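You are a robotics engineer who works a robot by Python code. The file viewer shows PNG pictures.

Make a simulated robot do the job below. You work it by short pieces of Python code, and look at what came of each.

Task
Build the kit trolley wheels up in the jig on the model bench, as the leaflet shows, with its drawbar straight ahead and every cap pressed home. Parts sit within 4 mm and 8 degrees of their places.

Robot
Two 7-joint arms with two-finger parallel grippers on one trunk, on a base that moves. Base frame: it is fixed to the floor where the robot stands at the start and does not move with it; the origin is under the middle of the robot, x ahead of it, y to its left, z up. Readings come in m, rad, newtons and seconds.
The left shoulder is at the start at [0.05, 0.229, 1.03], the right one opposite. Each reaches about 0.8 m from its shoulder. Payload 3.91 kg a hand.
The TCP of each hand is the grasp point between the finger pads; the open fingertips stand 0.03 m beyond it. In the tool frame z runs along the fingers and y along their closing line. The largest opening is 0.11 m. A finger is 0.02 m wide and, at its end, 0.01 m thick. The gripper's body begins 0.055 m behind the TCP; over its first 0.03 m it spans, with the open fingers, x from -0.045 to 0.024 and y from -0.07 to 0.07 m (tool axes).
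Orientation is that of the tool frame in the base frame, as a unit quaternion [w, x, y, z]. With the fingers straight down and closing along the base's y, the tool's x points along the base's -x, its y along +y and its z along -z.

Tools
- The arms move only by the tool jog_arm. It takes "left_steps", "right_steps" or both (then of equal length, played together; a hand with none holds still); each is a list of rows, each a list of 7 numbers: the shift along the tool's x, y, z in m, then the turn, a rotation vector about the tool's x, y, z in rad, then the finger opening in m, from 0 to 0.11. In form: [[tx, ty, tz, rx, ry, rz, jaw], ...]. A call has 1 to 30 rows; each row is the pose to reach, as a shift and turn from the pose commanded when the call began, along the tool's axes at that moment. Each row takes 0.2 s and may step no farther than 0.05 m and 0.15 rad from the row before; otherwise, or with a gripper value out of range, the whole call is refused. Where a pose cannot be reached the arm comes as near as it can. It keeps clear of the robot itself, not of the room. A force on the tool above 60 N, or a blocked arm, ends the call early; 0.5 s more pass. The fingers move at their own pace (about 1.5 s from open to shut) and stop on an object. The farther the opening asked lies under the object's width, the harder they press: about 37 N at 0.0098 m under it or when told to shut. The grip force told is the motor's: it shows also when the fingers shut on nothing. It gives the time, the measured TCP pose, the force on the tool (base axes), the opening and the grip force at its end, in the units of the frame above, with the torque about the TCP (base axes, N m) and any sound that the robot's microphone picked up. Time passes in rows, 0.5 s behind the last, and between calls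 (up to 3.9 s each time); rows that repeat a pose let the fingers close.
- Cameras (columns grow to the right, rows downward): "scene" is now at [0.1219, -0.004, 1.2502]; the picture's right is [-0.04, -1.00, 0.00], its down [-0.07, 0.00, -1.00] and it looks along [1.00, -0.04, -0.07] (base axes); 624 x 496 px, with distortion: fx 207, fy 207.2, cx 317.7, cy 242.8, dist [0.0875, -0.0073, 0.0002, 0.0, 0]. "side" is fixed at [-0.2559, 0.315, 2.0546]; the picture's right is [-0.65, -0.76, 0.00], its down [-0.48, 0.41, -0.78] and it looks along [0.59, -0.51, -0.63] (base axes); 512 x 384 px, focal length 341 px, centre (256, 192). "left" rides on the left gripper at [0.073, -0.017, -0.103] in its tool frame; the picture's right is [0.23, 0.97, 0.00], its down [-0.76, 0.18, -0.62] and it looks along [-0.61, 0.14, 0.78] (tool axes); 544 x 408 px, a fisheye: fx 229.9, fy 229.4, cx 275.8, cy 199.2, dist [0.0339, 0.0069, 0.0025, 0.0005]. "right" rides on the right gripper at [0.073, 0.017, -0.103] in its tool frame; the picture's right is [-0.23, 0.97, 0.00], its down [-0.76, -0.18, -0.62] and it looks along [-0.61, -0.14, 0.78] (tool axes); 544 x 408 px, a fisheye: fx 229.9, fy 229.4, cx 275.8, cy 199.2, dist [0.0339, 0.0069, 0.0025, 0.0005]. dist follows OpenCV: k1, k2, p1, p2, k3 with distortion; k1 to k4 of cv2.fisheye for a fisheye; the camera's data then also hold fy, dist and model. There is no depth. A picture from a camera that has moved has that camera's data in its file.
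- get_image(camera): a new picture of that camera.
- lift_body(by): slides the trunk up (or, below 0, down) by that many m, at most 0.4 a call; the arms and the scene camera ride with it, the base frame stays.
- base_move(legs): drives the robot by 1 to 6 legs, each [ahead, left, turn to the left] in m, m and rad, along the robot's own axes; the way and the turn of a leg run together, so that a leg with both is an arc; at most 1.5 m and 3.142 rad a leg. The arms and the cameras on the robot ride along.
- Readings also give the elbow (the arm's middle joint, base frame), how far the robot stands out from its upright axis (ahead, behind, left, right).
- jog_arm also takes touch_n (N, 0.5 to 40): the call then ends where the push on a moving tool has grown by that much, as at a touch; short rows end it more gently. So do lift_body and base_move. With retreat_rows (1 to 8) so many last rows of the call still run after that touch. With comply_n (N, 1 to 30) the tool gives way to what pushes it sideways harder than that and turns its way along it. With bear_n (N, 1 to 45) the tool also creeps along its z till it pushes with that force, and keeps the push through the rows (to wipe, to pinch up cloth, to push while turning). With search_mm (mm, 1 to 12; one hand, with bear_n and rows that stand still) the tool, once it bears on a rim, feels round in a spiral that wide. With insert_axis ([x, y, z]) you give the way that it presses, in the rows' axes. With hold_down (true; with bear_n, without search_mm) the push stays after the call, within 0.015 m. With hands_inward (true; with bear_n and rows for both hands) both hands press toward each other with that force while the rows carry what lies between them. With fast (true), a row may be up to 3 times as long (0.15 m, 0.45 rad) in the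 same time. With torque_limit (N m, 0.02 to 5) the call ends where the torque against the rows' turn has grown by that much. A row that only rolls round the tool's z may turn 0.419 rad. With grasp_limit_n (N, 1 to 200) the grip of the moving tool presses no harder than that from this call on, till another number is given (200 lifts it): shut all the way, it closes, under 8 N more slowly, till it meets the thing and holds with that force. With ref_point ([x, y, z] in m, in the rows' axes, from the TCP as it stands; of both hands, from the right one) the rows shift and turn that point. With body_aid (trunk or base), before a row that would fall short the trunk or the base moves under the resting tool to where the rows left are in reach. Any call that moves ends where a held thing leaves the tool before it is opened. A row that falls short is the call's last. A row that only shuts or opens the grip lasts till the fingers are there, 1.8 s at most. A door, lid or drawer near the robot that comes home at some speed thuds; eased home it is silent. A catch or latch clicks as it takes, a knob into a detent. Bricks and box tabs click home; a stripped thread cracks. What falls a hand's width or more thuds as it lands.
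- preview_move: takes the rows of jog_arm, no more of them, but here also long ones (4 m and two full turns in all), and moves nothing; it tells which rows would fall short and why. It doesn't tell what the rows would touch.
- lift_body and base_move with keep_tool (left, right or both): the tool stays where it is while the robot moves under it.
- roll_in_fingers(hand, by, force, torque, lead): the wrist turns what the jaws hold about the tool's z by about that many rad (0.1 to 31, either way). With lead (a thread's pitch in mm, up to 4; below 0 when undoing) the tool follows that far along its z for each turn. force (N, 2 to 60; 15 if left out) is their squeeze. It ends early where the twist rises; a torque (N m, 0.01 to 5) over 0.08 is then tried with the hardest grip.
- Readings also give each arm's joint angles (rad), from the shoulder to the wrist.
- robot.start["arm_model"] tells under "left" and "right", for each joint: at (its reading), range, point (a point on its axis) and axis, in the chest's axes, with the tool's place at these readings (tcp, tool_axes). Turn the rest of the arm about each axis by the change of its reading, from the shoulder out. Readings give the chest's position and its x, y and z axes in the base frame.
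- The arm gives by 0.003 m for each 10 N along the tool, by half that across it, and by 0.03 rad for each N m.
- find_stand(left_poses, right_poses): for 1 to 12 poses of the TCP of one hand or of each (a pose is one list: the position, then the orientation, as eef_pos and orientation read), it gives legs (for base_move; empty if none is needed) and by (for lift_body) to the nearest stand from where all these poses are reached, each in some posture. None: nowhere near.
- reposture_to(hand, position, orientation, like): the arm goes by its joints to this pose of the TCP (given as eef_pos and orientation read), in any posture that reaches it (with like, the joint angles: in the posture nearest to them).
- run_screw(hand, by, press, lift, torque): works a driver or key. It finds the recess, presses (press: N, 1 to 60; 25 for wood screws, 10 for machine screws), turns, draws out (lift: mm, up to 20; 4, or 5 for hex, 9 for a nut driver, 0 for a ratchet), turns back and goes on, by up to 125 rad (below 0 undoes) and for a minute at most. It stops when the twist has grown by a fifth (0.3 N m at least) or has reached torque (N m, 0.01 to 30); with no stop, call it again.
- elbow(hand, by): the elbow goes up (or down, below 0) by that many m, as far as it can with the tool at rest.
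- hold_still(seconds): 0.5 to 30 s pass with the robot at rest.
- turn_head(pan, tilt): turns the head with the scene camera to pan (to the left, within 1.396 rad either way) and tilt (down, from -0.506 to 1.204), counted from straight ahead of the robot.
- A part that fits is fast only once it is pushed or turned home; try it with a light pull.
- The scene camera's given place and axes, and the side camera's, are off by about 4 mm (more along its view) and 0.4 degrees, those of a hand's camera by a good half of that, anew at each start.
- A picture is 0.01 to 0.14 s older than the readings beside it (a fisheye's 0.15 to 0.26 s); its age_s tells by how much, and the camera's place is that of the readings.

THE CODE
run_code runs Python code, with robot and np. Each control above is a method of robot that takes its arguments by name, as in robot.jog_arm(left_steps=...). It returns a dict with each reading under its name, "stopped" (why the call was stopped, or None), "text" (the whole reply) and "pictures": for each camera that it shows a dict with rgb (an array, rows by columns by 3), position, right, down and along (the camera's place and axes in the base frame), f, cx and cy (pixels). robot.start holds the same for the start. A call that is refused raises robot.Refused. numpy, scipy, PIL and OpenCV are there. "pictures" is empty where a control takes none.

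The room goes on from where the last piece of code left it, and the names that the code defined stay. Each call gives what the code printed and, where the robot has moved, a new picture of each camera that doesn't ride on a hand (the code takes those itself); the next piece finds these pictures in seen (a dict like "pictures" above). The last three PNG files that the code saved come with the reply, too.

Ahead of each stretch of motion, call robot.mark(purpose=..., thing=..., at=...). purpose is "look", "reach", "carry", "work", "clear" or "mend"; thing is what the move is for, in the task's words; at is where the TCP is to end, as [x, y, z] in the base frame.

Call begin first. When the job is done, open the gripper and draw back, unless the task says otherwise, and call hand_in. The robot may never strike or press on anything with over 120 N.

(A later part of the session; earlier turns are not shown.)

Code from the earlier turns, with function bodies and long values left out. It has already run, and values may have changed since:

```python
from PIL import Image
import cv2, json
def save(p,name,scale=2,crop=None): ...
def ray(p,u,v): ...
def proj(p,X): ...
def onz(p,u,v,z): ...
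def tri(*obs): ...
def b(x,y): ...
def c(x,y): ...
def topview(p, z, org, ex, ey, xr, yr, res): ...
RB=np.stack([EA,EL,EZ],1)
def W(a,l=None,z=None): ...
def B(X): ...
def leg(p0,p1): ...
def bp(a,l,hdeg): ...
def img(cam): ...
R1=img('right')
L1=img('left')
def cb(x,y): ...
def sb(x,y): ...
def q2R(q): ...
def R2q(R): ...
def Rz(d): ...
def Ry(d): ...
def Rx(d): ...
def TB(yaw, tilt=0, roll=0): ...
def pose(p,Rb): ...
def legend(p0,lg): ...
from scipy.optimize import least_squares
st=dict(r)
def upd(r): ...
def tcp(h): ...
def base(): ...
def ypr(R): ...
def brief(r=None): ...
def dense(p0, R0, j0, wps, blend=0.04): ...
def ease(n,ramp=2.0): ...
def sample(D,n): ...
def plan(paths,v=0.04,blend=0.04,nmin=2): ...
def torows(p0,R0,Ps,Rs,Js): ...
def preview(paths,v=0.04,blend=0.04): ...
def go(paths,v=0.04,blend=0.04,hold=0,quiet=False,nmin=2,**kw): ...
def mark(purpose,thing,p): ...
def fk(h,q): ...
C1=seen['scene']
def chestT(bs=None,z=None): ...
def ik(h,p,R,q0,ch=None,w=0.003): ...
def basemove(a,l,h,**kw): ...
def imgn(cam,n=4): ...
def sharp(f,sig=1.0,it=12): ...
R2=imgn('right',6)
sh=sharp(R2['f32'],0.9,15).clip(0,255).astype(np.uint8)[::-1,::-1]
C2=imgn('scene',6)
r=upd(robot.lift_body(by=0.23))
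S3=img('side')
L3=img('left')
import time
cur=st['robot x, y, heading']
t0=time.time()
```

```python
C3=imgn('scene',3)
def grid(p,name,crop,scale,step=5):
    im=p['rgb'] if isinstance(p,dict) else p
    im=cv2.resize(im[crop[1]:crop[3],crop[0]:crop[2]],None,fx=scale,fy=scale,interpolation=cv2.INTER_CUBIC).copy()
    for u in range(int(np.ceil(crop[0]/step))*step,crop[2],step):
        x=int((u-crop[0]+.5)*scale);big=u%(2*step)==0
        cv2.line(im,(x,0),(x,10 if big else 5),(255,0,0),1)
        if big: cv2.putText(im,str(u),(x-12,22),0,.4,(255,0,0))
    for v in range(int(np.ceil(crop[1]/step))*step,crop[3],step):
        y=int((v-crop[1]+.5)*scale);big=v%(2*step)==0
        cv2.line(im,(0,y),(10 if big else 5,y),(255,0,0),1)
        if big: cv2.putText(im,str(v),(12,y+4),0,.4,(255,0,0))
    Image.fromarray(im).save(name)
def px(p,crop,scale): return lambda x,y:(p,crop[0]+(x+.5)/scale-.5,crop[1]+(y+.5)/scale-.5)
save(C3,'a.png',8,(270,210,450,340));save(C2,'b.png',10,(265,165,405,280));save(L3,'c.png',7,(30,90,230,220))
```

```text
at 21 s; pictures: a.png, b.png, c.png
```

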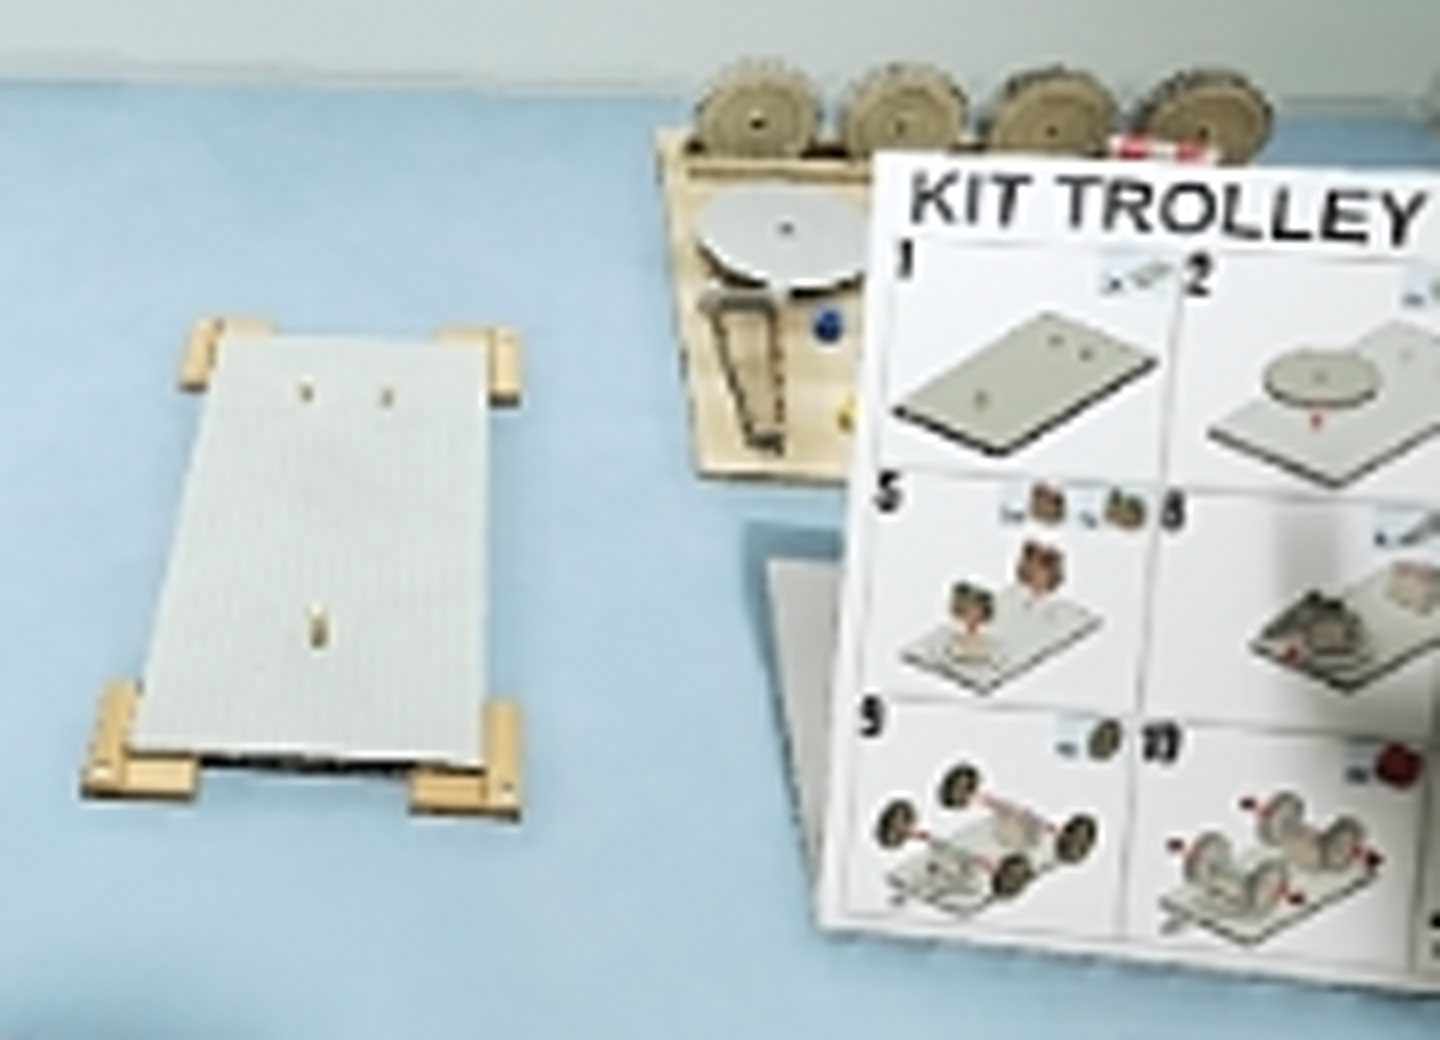

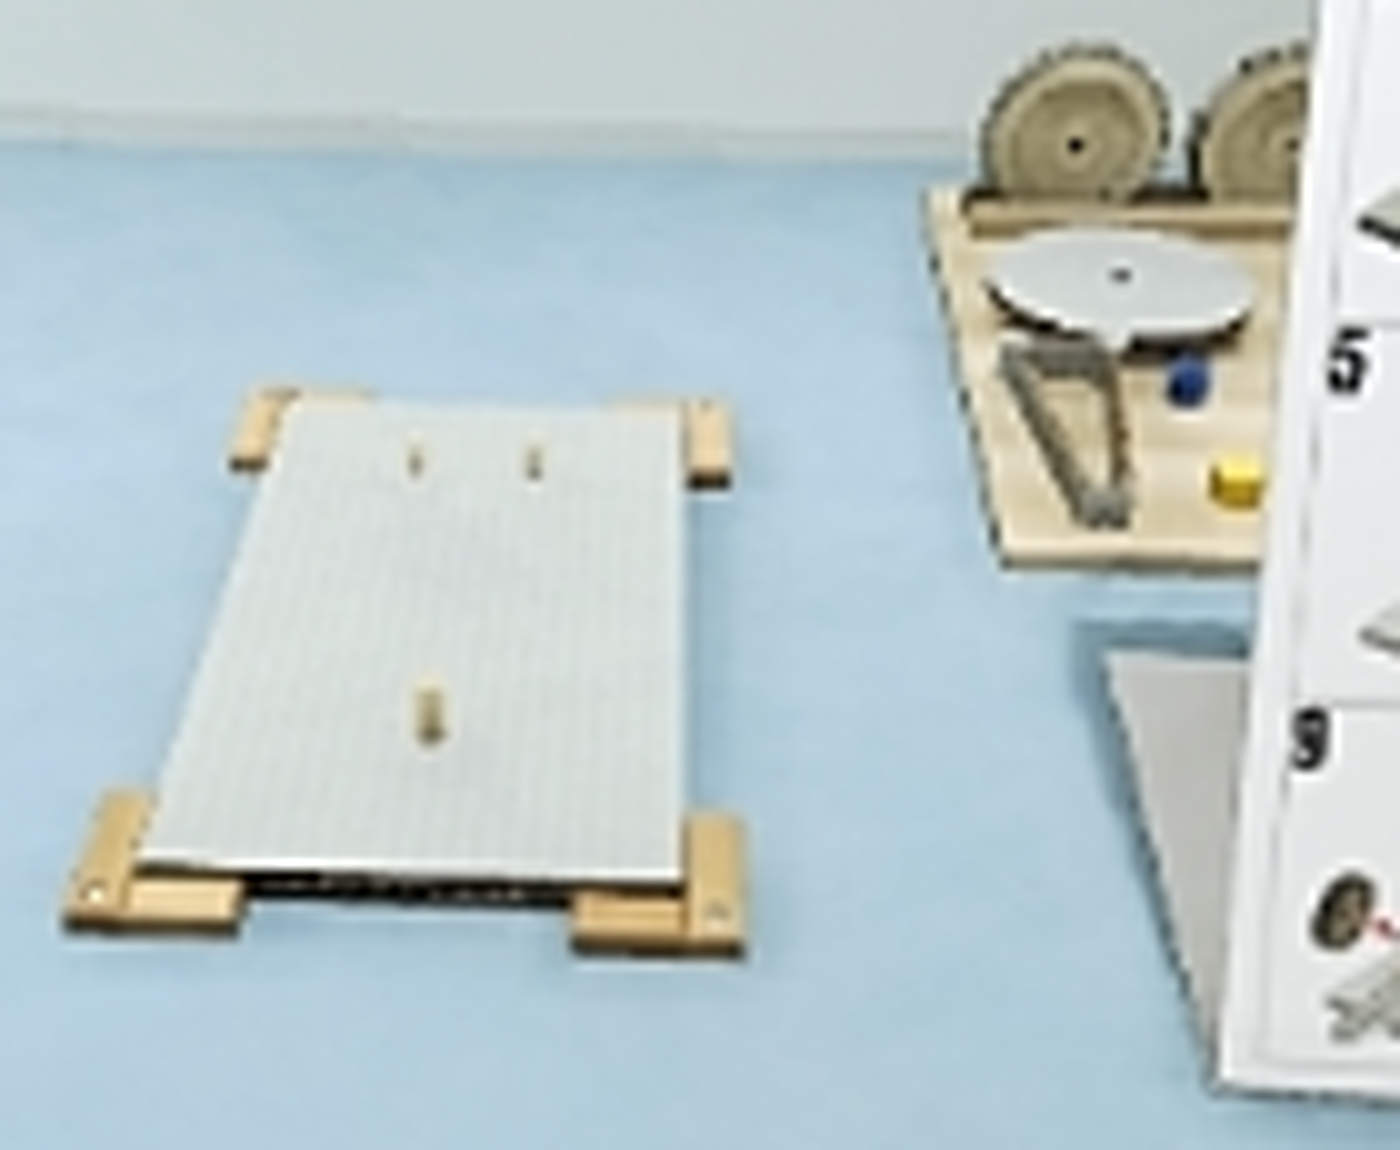

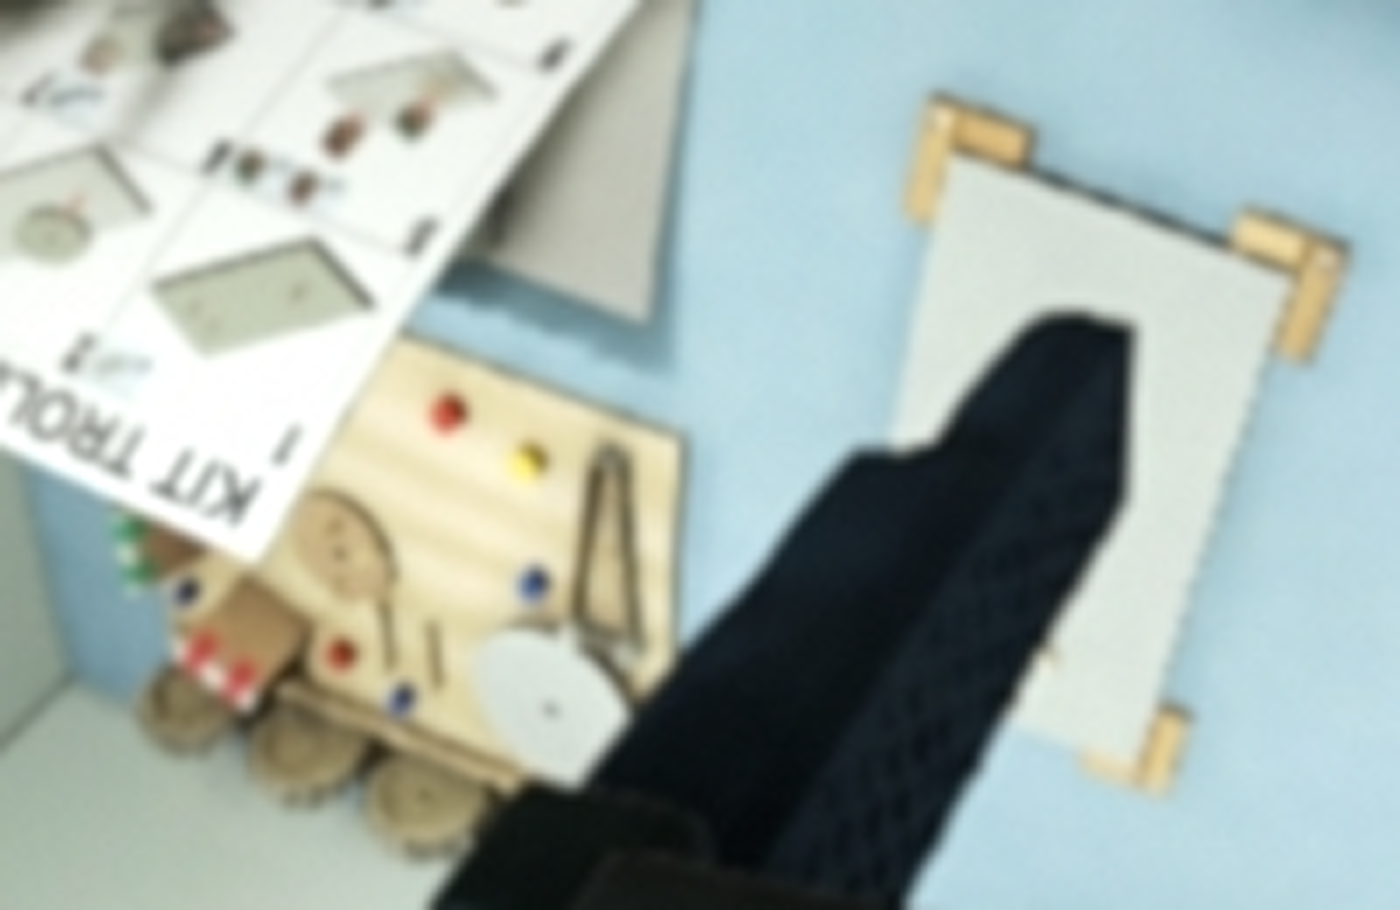

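```python
a3=px(C3,(270,210),8);a2=px(C2,(265,165),10);l3=px(L3,(30,90),7);a1=px(C1,(165,195),8)
def T(name,*o):
    X,e=tri(*o);print(name,B(X),e);return B(X)
T('plate FL',a3(125,748),a2(135,861),l3(1288,281),a1(160,538))
T('plate FR',a3(483,765),a2(685,878),l3(953,156),a1(675,481))
T('plate BL',a3(226,336),a2(293,402),l3(1138,765),a1(355,120))
T('plate BR',a3(488,343),a2(686,410),a1(712,100))
T('kingpin base',a3(319,640),a2(431,738),a1(457,392))
T('jig FR bottom',a3(519,820),a2(744,956),a1(725,533))
T('disc hole',a3(786,229),a2(1121,274),l3(549,709))
T('wheel1',a3(758,123),a2(1076,146),l3(425,797))
T('blue',a3(828,324),a2(1188,382),l3(534,582))
T('tray FL',a3(700,470),a2(1003,553),l3(685,437))
T('drawbar tip',a3(768,442),a2(1104,505),l3(611,452))
T('foot',a3(766,560),a2(1105,654),l3(645,324))
cb2=px(C2,(380,135),6)
T('leaf TL',a3(875,154),cb2(119,42),l3(257,563),cb(49,91))
T('leaf BL',a3(818,924),cb2(40,830),cb(123,847))
T('leaf TR',(C3,548,234.5),cb(1060,38))
T('leaf BR',(C3,528.5,342.5),cb2(1308,917),cb(1037,748))
for i,uv in enumerate([(758,123),(901,127),(1052,130),(1204,132)]):
    print(B(onz(*a3(*uv),0.872)))
```

```text
plate FL [0.1033 0.8315 0.8393] [0.0028, 0.0024, 0.0057, 0.001]
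plate FR [0.1065 0.6827 0.8352] [0.0014, 0.0005, 0.0026, 0.0008]
plate BL [0.3688 0.8289 0.8425] [0.0008, 0.0023, 0.0016, 0.0017]
plate BR [0.3781 0.684  0.8366] [0.0005, 0.0009, 0.0009]
kingpin base [0.164  0.7581 0.8382] [0.0003, 0.001, 0.0008]
jig FR bottom [0.0865 0.6677 0.8259] [0.0007, 0.0007, 0.0002]
disc hole [0.4662 0.5122 0.8568] [0.0017, 0.002, 0.002]
wheel1 [0.4219 0.5365 0.9508] [0.0122, 0.0303, 0.0327]
blue [0.3955 0.4973 0.845 ] [0.0011, 0.0014, 0.0016]
tray FL [0.2849 0.5762 0.8355] [0.0015, 0.0016, 0.0013]
drawbar tip [0.2988 0.5425 0.846 ] [0.0003, 0.0011, 0.0014]
foot [0.2363 0.5482 0.8281] [0.0013, 0.002, 0.0033]
leaf TL [0.1946 0.5497 1.0891] [0.0016, 0.0013, 0.0022, 0.0011]
leaf BL [0.0484 0.5532 0.8251] [0.001, 0.0012, 0.0011]
leaf TR [0.1875 0.127  1.0878] [0.0003, 0.0003]
leaf BR [0.0346 0.1358 0.8294] [0.001, 0.0011, 0.0011]
[0.5588 0.5206 0.872 ]
[0.5587 0.4344 0.872 ]
[0.5598 0.345  0.872 ]
[0.5619 0.2568 0.872 ]
at 21 s; pictures: none, as the robot has not moved
```

```python
ZB=0.825
def segs(pts,ptcp,R):
    # sample points with radii on arm
    out=[]
    for a,b_,r_ in ((pts[1],pts[3],0.05),(pts[3],pts[5],0.045)):
        for t in np.linspace(0,1,9): out.append((*(a+t*(b_-a)),r_))
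    for zz in (-0.19,-0.15,-0.12): out.append((*(ptcp+R@[0,0,zz]),0.045))
    for yy in (-0.045,0,0.045):
        for zz in(-0.08,): out.append((*(ptcp+R@[-0.01,yy,zz]),0.04))
    out.append((*(ptcp+R@[0.085,0,-0.115]),0.035))
    return np.array(out)
def clear(pts,ptcp,R):
    s=segs(pts,ptcp,R);X=s[:,:3];r_=s[:,3]
    o=np.array([0.045,0.127,0.825]);u=np.array([0.15,0,0.265]);Lu=np.linalg.norm(u);u/=Lu
    tu=np.clip((X-o)@u,0,Lu);tl=np.clip(X[:,1],0.127,0.553)
    N=o+tu[:,None]*u;N[:,1]=tl
    d1=(np.linalg.norm(X-N,axis=1)-r_).min()
    return dict(leaf=round(d1,3),wall=round((X[:,1]-0.055-r_).min(),3),back=round((0.69-X[:,0]-r_).min(),3),bench=round((np.where(X[:,0]>-0.06,X[:,2]-ZB-r_,1)).min(),3))
def sim(h,wps,q=None,ch=None,start=None,verbose=True):
    q=np.array(st[h+'_joint angles']) if q is None else q
    p0,R0=start or tcp(h);D=dense(p0,R0,0.1,[(p,R,0.1) for p,R,*_ in wps]);n=int(len(D[0])/30)+3
    mn={};emax=0
    for p,R,j in zip(*sample(D,n)):
        q,e,pts=ik(h,p,R,q,ch);c_=clear(pts,p,R);emax=max(emax,e)
        for k in c_: mn[k]=min(mn.get(k,9),float(c_[k]))
    if verbose: print(h,'err %.4f'%emax,mn,'q',q.round(2),'elb',pts[3].round(2))
    return q
mark('reach','grey disc in the kit tray',(0.26,0.75,1.27))
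basemove(-0.325,0.55,65)
sim('right',[((0.41,0.37,1.2),TB(0)),((0.41,0.37,1.04),TB(0))])
```

```text
t 24.0 stopped None []
  left [-0.3104  0.9694  1.3206] z [ 0.002 -0.002 -1.   ] y [-0.912  0.409 -0.003] w 0.1101 g 0.1 F [0.5 0.5 0.4] elb [-0.58  0.97  1.38]
  right [0.2519 0.7626 1.2706] z [ 0.327  0.61  -0.721] y [-0.883  0.469 -0.004] w 0.1102 g 0.0 F [-0.6 -0.3  0.4] elb [0.19 0.39 1.26]
  base [-0.329  0.553 65.944] chest z 1.2579
stands out [0.46, 0.295, 0.469, 0.599]
right err 0.0000 {'leaf': 0.054, 'wall': 0.181, 'back': 0.23, 'bench': 0.255} q [ 1.74  2.   -1.71  1.2  -1.64  1.55 -2.79] elb [0.12 0.29 1.24]
at 24 s; pictures: scene, side
```

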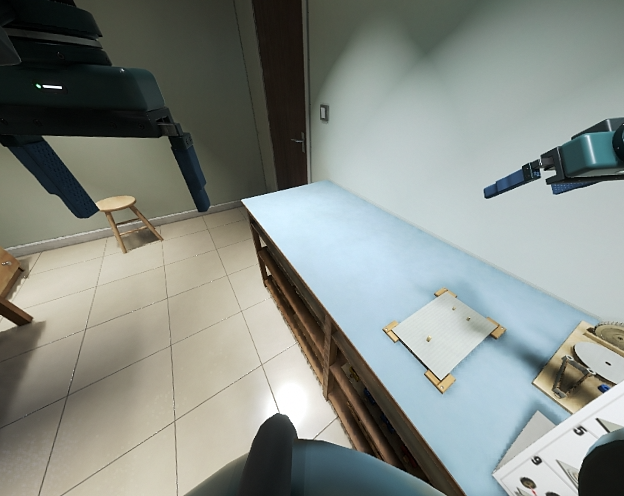

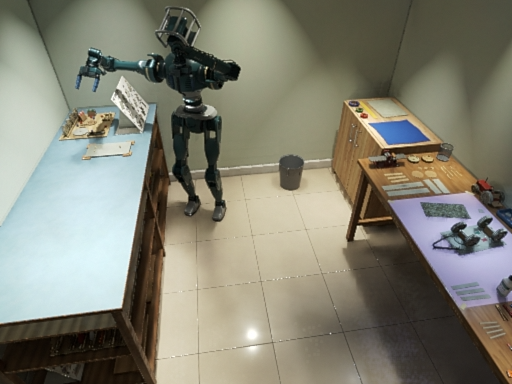

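```python
C4=imgn('scene',3)
mark('reach','grey disc in the kit tray',(0.41,0.39,1.04))
go({'right':[((0.39,0.50,1.17),TB(10,8),0.11),((0.41,0.39,1.04),TB(-3),0.11)]},blend=0.12)
R4=imgn('right',8)
def shp(p,sig=0.9,it=15): return sharp(p['f32'],sig,it).clip(0,255).astype(np.uint8)
save(shp(R4)[::-1,::-1],'a.png',3,(20,140,524,408))
```

```text
t 27.4 stopped None ["right joints allow a turn about the tool's z of: [5.76, -0.175]"]
  left [-0.3105  0.9694  1.3206] z [ 0.002 -0.002 -1.   ] y [-0.912  0.409 -0.003] w 0.1101 g 0.0 F [ 0.4  0.9 -0.6] elb [-0.58  0.97  1.38]
  right [0.409  0.3907 1.0402] z [ 0.001  0.002 -1.   ] y [0.056 0.998 0.002] w 0.1102 g 0.0 F [-0.  -1.3 -1.1] elb [0.12 0.29 1.23]
  base [-0.329  0.553 65.944] chest z 1.2625
at 27 s; pictures: scene, side, a.png
```

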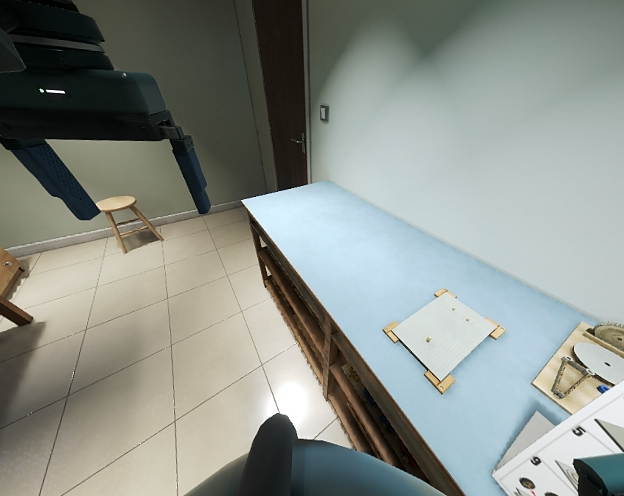

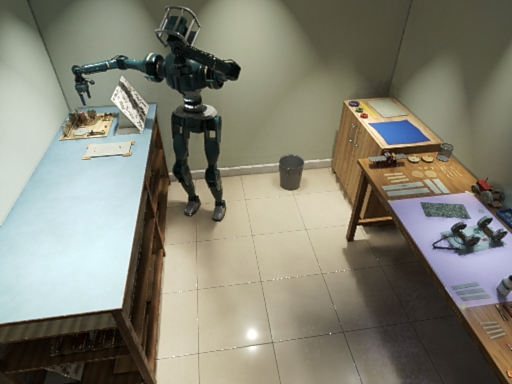

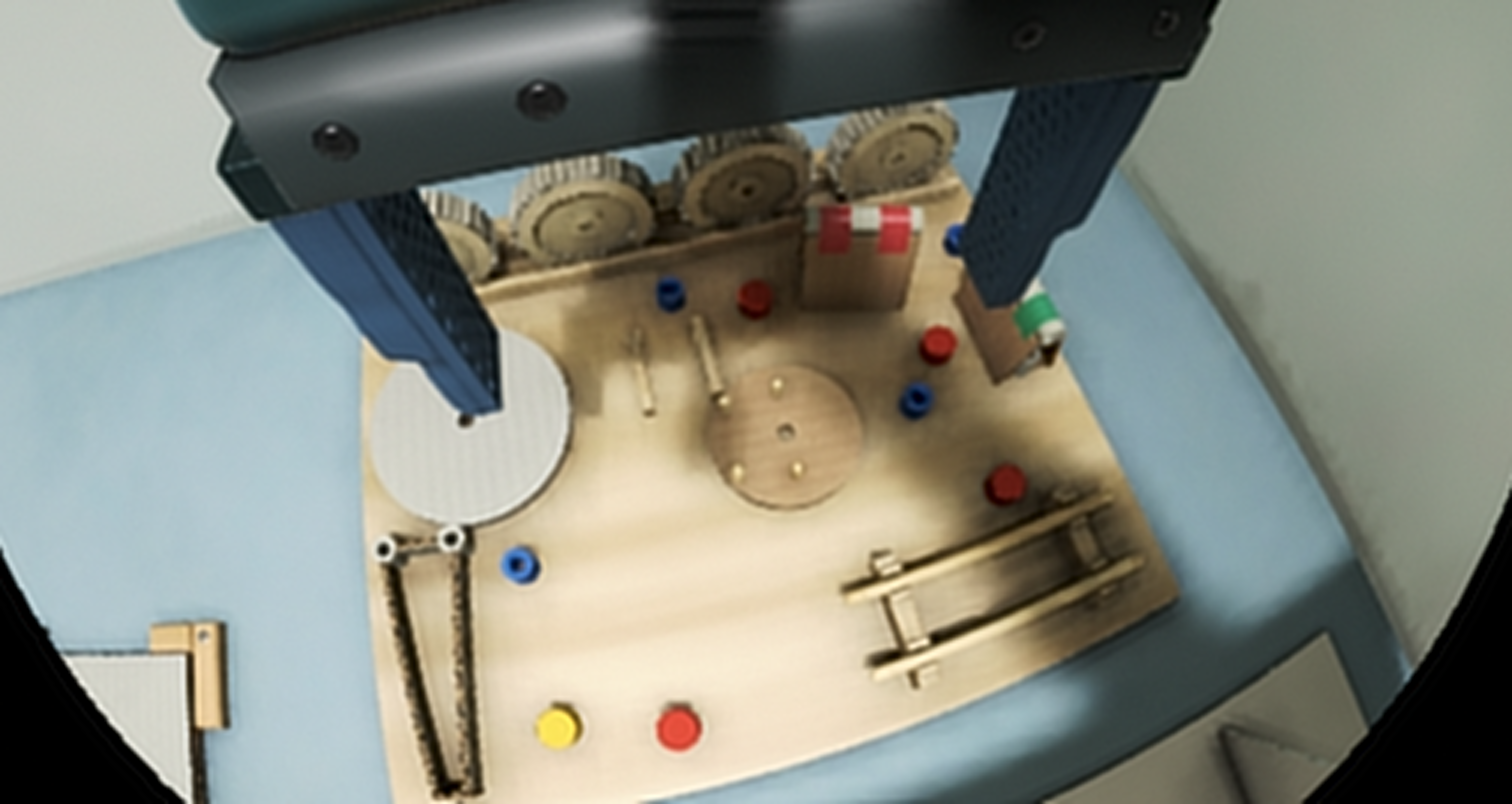

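```python
def ortho(p,name,z,ar,lr,res,rgb=None,step=0.02,marks=()):
    a=np.arange(ar[1],ar[0],-res);l=np.arange(lr[1],lr[0],-res)
    A,L=np.meshgrid(a,l,indexing='ij');X=W(np.stack([A,L,np.full_like(A,z)],-1).reshape(-1,3))
    uv=proj(p,X).reshape(*A.shape,2).astype(np.float32)
    im=cv2.remap(p['rgb'] if rgb is None else rgb,uv[...,0],uv[...,1],cv2.INTER_CUBIC).copy()
    for x in np.arange(np.ceil(ar[0]/step)*step,ar[1],step):
        r_=int(round((ar[1]-x)/res));cv2.line(im,(0,r_),(12,r_),(255,0,0),1);cv2.putText(im,'%.3f'%x,(13,r_+4),0,.38,(255,0,0))
    for y in np.arange(np.ceil(lr[0]/step)*step,lr[1],step):
        c_=int(round((lr[1]-y)/res));cv2.line(im,(c_,0),(c_,12),(255,0,0),1);cv2.putText(im,'%.3f'%y,(c_-16,24),0,.38,(255,0,0))
    for m in marks:
        cv2.drawMarker(im,(int(round((lr[1]-m[1])/res)),int(round((ar[1]-m[0])/res))),(255,0,255),cv2.MARKER_CROSS,9,1)
    if name: Image.fromarray(im).save(name)
    return im
R4['sh']=shp(R4)
ortho(R4,'a.png',0.845,(0.27,0.62),(0.16,0.60),0.00033,R4['sh'])
save(C4,'b.png',10,(520,315,624,430))
```

```text
at 27 s; pictures: a.png, b.png
```

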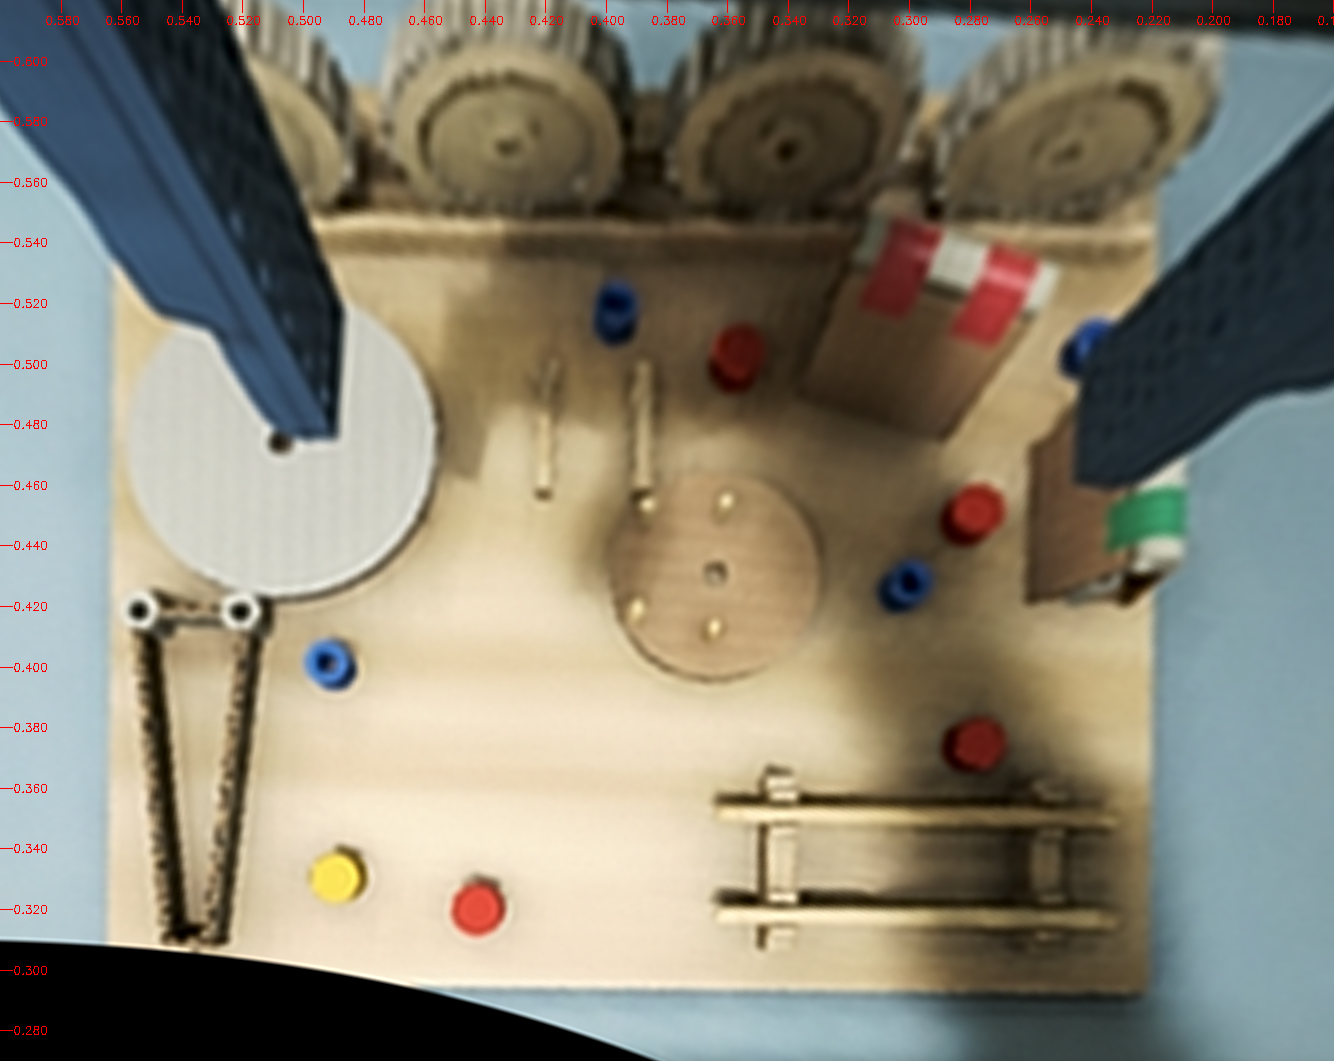

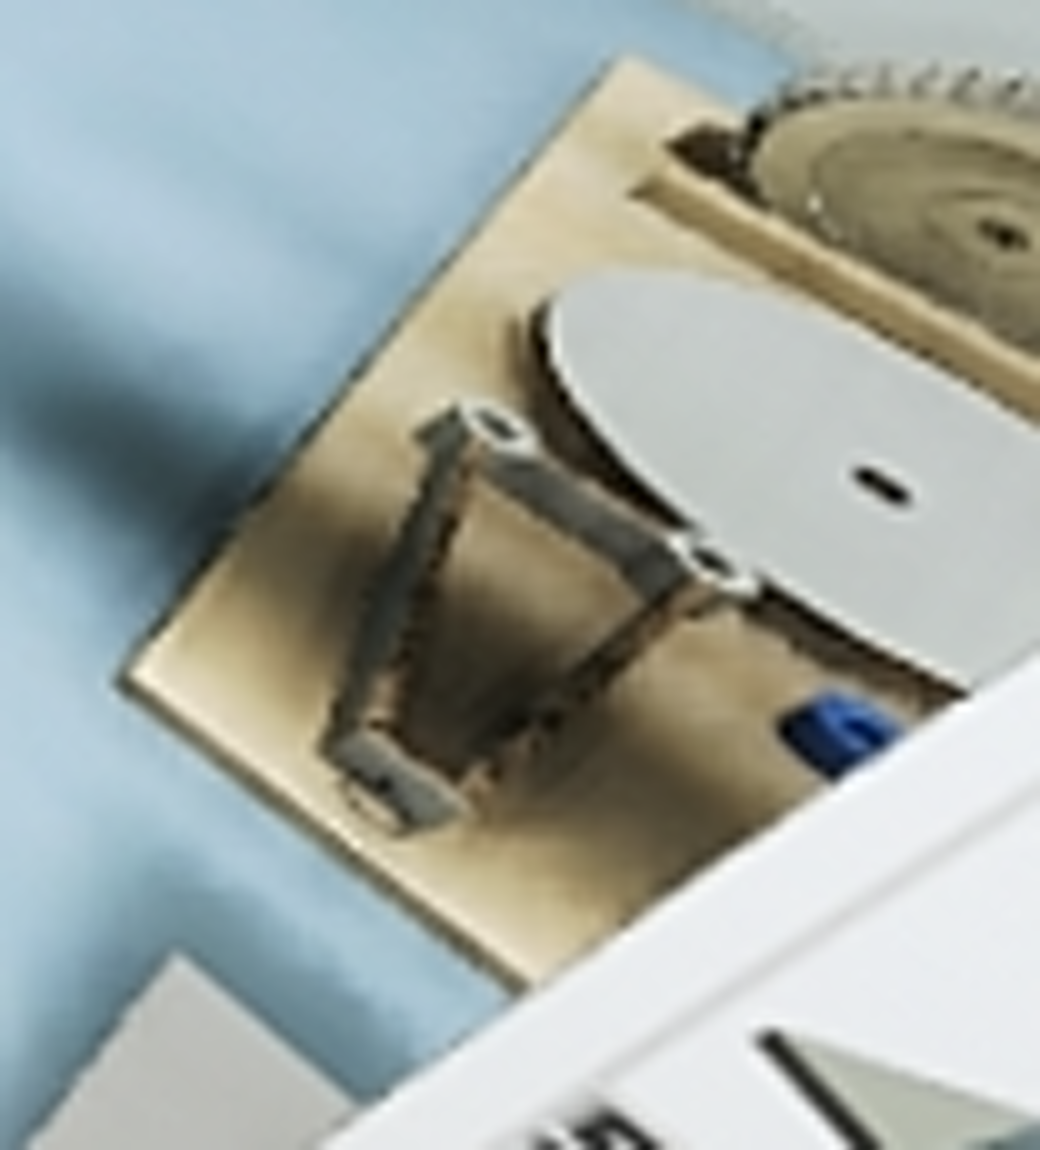

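```python
CAL={k:np.zeros(6) for k in('scene','left','right')}
PRI={'scene':np.r_[[0.004,0.004,0.006],[0.007]*3],'left':np.r_[[0.0022,0.0022,0.003],[0.004]*3],'right':np.r_[[0.0022,0.0022,0.003],[0.004]*3]}
for p in (C1,C2,C3,C4):p['cam']='scene'
for p in (R1,R2,R4):p['cam']='right'
for p in (L1,L3):p['cam']='left'
_imgn=imgn
def imgn(cam,n=6):
    p=_imgn(cam,n);p['cam']=cam
    p['sh']=shp(p) if cam!='scene' else p['rgb']
    if cam in('left','right'): p['tcp']=tcp(cam)
    return p
def cc(p,cal=None,extra=None):
    d=(cal or CAL)[p['cam']]
    if extra is not None: d=d+extra
    Rc=np.stack([p['right'],p['down'],p['along']],1);U,_,Vt=np.linalg.svd(Rc);Rc=U@Vt
    q=dict(p);q['position']=p['position']+Rc@d[:3];Rn=Rc@cv2.Rodrigues(np.array(d[3:]))[0]
    q['right'],q['down'],q['along']=Rn.T;return q
def pj(p,X,cal=None): return proj(cc(p,cal),W(np.atleast_2d(X)))
def rayB(p,u,v):
    o,d=ray(cc(p),u,v);return B(o),d@RB
def atz(p,u,v,z):
    o,d=rayB(p,u,v);return o+d*(z-o[2])/d[2]
def triB(*obs):
    X,e=tri(*[(cc(p),u,v) for p,u,v in obs]);return B(X),e
OBS={}
def add(name,*o): OBS.setdefault(name,[]).extend(o)
def BA(verbose=True,sig=0.5):
    global LM
    names=[n for n in OBS if len(OBS[n])>1];cams=list(CAL)
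    x0=np.r_[np.concatenate([CAL[c_] for c_ in cams]),np.concatenate([triB(*OBS[n])[0] for n in names])]
    pics={}
    for i,n in enumerate(names):
        for p,u,v in OBS[n]: pics.setdefault(id(p),(p,[]))[1].append((i,u,v))
    def f(x):
        cal={c_:x[6*i:6*i+6] for i,c_ in enumerate(cams)};X=x[18:].reshape(-1,3)
        out=[cal[c_]/PRI[c_] for c_ in cams]
        for p,o in pics.values():
            o=np.array(o);out.append(((pj(p,X[o[:,0].astype(int)],cal)-o[:,1:])/sig).ravel())
        return np.concatenate(out)
    s=least_squares(f,x0,x_scale=0.001,loss='soft_l1',f_scale=1.5)
    cov=np.linalg.inv(s.jac.T@s.jac);sd=np.sqrt(np.diag(cov))
    for i,c_ in enumerate(cams):
        CAL[c_]=s.x[6*i:6*i+6]
        if verbose: print(c_,(CAL[c_]*1000).round(1),'+-',(sd[6*i:6*i+6]*1000).round(1))
    LM={n:s.x[18+3*i:21+3*i] for i,n in enumerate(names)}
    if verbose:
        for i,n in enumerate(names): print('%-10s'%n,LM[n],(sd[18+3*i:21+3*i]*1000).round(1),[round(float(np.linalg.norm(pj(p,LM[n])[0]-[u,v])),1) for p,u,v in OBS[n]])
save(C4,'a.png',10,(378,282,512,400))
ortho(C4,'b.png',0.838,(0.07,0.41),(0.65,0.87),0.0003)
```

```text
at 27 s; pictures: a.png, b.png
```

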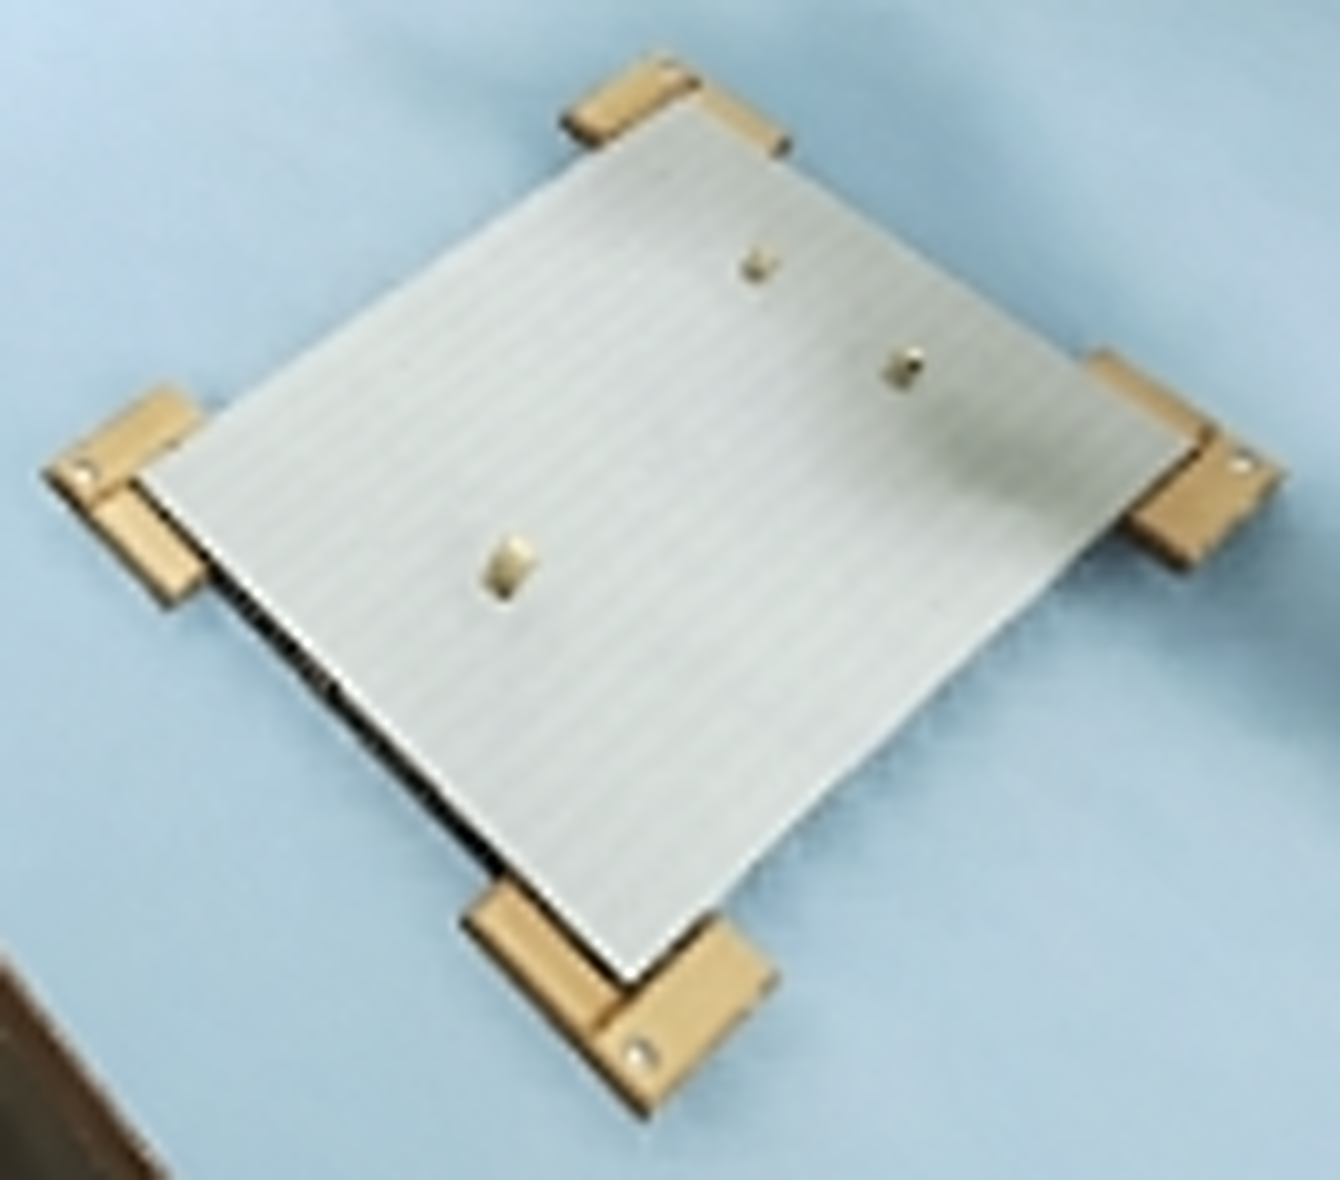

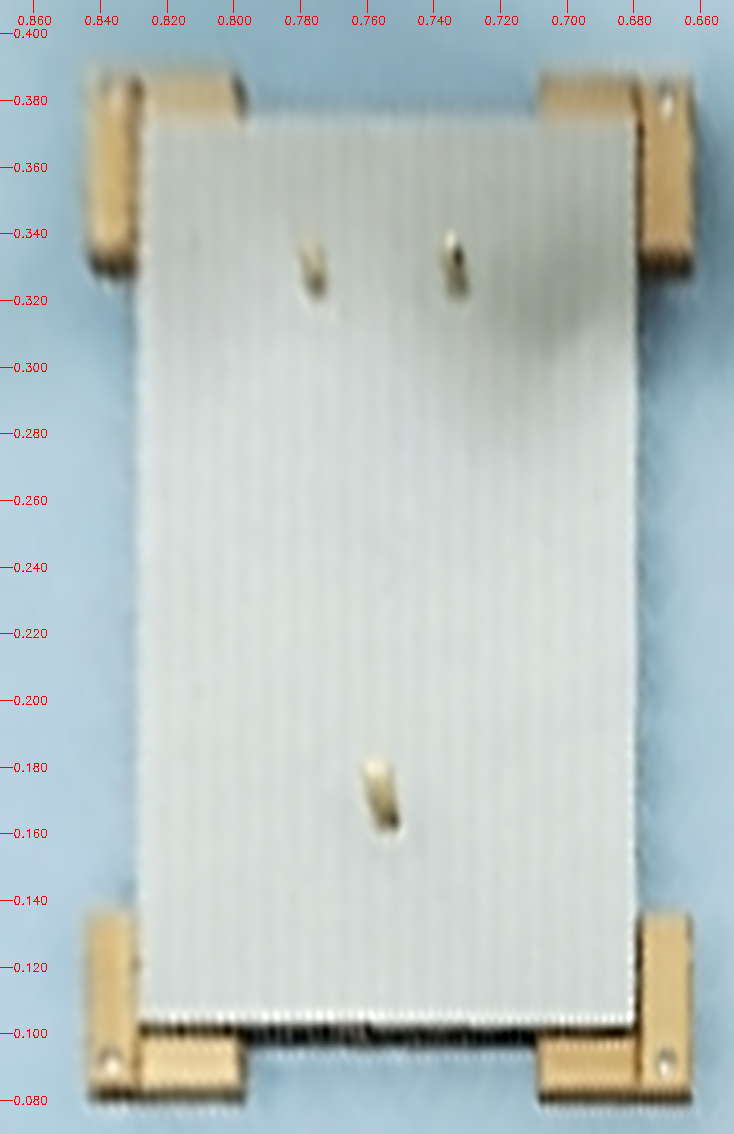

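```python
def pxf(p,crop,scale): return lambda x,y:(p,543-(crop[0]+(x+.5)/scale-.5),407-(crop[1]+(y+.5)/scale-.5))
r4=pxf(R4,(20,140),3);a4=px(C4,(378,282),10);t4=px(C4,(520,315),10)
def opx(p,z,ar,lr,res):
    def f(x,y):
        uv=proj(p,W(ar[1]-y*res,lr[1]-x*res,z))[0];return (p,uv[0],uv[1])
    return f
o4=opx(R4,0.845,(0.27,0.62),(0.16,0.60),0.00033)
OBS={}
add('pFL',a3(125,748),a2(135,861),l3(1288,281),a1(160,538),a4(136,474))
add('pFR',a3(483,765),a2(685,878),l3(953,156),a1(675,481),a4(628,982))
add('pBR',a3(488,343),a2(686,410),a1(712,100),a4(1197,441),r4(187,654))
add('sFL',a2(92,891),a1(121,574),a4(82,472),l3(1324,259))
add('sFR',a2(716,912),a1(699,501),a4(639,1054),l3(940,119),a3(506,795))
add('sBR',a4(1242,463),r4(204,634),a2(707,403),a3(506,337))
add('kbase',a3(319,638),a2(431,735),a1(456,390),a4(501,585))
add('disc',a3(786,229),a2(1121,274),l3(549,709),t4(881,485),o4(281,441))
add('sl1',t4(497,427),o4(140,611))
add('sl2',t4(710,563),o4(241,611))
add('w1',a3(758,123),a2(1076,146),t4(1005,236))
add('w2',a3(901,127),a2(1295,146),l3(425,797),o4(507,146))
add('w3',a3(1052,130),o4(787,149))
add('w4',a3(1204,132),o4(1070,150))
add('b1',a3(828,319),a2(1188,372),t4(865,738),o4(326,662))
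add('wood',l3(341,553),o4(716,573))
add('yel',l3(524,465),o4(337,877),a2(1238,467))
add('red1',l3(445,415),o4(478,908))
BA()
```

```text
scene [ 2.3  1.9  7.  -1.9  1.5 -0.4] +- [1.8 2.6 1.8 2.2 2.7 1.9]
left [0.8 0.2 1.2 0.3 2.8 1.9] +- [1.8 1.9 2.5 3.  3.  3.1]
right [-0.5  1.1 -1.5 -1.8  0.4 -2.1] +- [1.9 1.9 2.6 3.9 3.7 3.5]
pFL        [0.1099 0.8304 0.8289] [2.3 1.6 4. ] [0.5, 0.4, 0.6, 0.2, 0.2]
pFR        [0.1111 0.6806 0.8267] [2.3 1.3 3.7] [0.2, 0.4, 0.1, 0.4, 0.4]
pBR        [0.3813 0.6802 0.8302] [2.5 1.9 3.2] [0.1, 0.1, 0.4, 0.3, 0.1]
sFL        [0.0986 0.8395 0.8259] [2.3 1.6 4. ] [0.3, 0.3, 0.2, 0.2]
sFR        [0.098  0.6715 0.8271] [2.1 1.2 3.6] [0.2, 0.2, 0.2, 0.3, 0.5]
sBR        [0.3914 0.6712 0.827 ] [2.5 1.9 3.2] [0.5, 0.1, 0.3, 0.2]
kbase      [0.1701 0.755  0.8307] [3.6 1.6 4.4] [0.1, 0.2, 0.2, 0.2]
disc       [0.4758 0.5077 0.8447] [2.8 2.  3.4] [0.4, 0.2, 0.2, 0.2, 0.3]
sl1        [0.4192 0.5545 0.8437] [2.5 1.9 3.4] [0.1, 0.0]
sl2        [0.4193 0.5209 0.8435] [2.5 1.9 3.4] [0.0, 0.0]
w1         [0.5627 0.5161 0.8642] [8.7 2.6 5.8] [0.1, 0.1, 0.1]
w2         [0.5555 0.4308 0.868 ] [3.8 2.2 3.8] [0.4, 0.5, 0.5, 0.2]
w3         [0.5509 0.3459 0.8726] [6.5 3.2 7.2] [0.1, 0.0]
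w4         [0.5484 0.262  0.8757] [7.1 5.2 7.6] [0.1, 0.0]
b1         [0.4032 0.4934 0.8391] [2.4 1.9 3.4] [0.2, 0.2, 0.4, 0.2]
wood       [0.4355 0.361  0.8343] [3.  2.5 5.1] [0.2, 0.1]
yel        [0.3306 0.4901 0.8381] [2.2 1.9 3.2] [0.2, 0.0, 0.2]
red1       [0.32   0.4422 0.8373] [2.2 2.  3.8] [0.4, 0.1]
at 27 s; pictures: none, as the robot has not moved
```

```python
ZB=0.82
def at(G,R,g): return np.array(G,float)-R@np.array(g,float)
Rg=TB(0,14);g=(0,0,0.025);Gd=np.array([0.476,0.508,0.843])
pre=at(Gd+[0,0,0.045],Rg,g)
q=sim('right',[(pre,Rg),(at(Gd,Rg,g),Rg)])
preview({'right':[(pre,Rg,0.11),(at(Gd,Rg,g),Rg,0.11)]})
```

```text
right err 0.0001 {'leaf': 0.076, 'wall': 0.189, 'back': 0.19, 'bench': 0.087} q [ 1.45  1.42 -2.41  0.93 -1.04  0.63 -2.63] elb [0.2  0.43 1.24]
preview 8 rows: every row is in reach
at 27 s; pictures: scene, side
```

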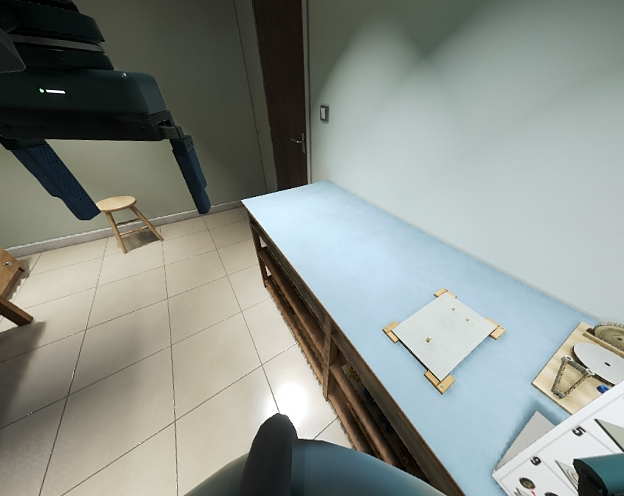

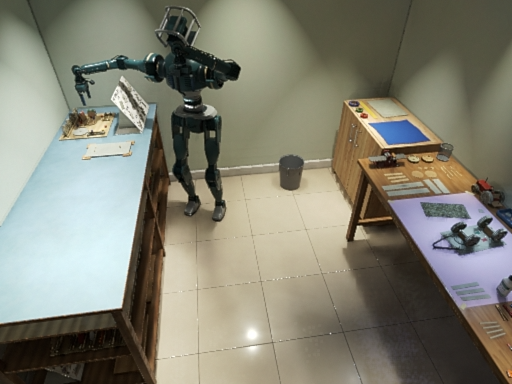

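```python
mark('reach','grey disc',at(Gd,Rg,g))
go({'right':[(pre+[0,-0.01,0.05],Rg,0.11),(pre,Rg,0.11)]},blend=0.08)
R5=imgn('right');save(R5['sh'][::-1,::-1],'a.png',3,(20,140,524,408))
ortho(cc(R5),'b.png',0.84,(0.36,0.60),(0.30,0.60),0.00025,R5['sh'])
```

```text
t 29.1 stopped None ["right joints allow a turn about the tool's z of: [5.411, -0.349]"]
  left [-0.3105  0.9694  1.3206] z [ 0.002 -0.002 -1.   ] y [-0.912  0.409 -0.003] w 0.1101 g 0.0 F [ 0.1 -0.2  1. ] elb [-0.58  0.97  1.38]
  right [0.4694 0.5073 0.911 ] z [ 0.245 -0.003 -0.969] y [-0.003  1.    -0.004] w 0.1102 g 0.0 F [-1.4  0.2  0. ] elb [0.19 0.39 1.25]
  base [-0.329  0.553 65.944] chest z 1.2614
at 29 s; pictures: scene, side, a.png, b.png
```

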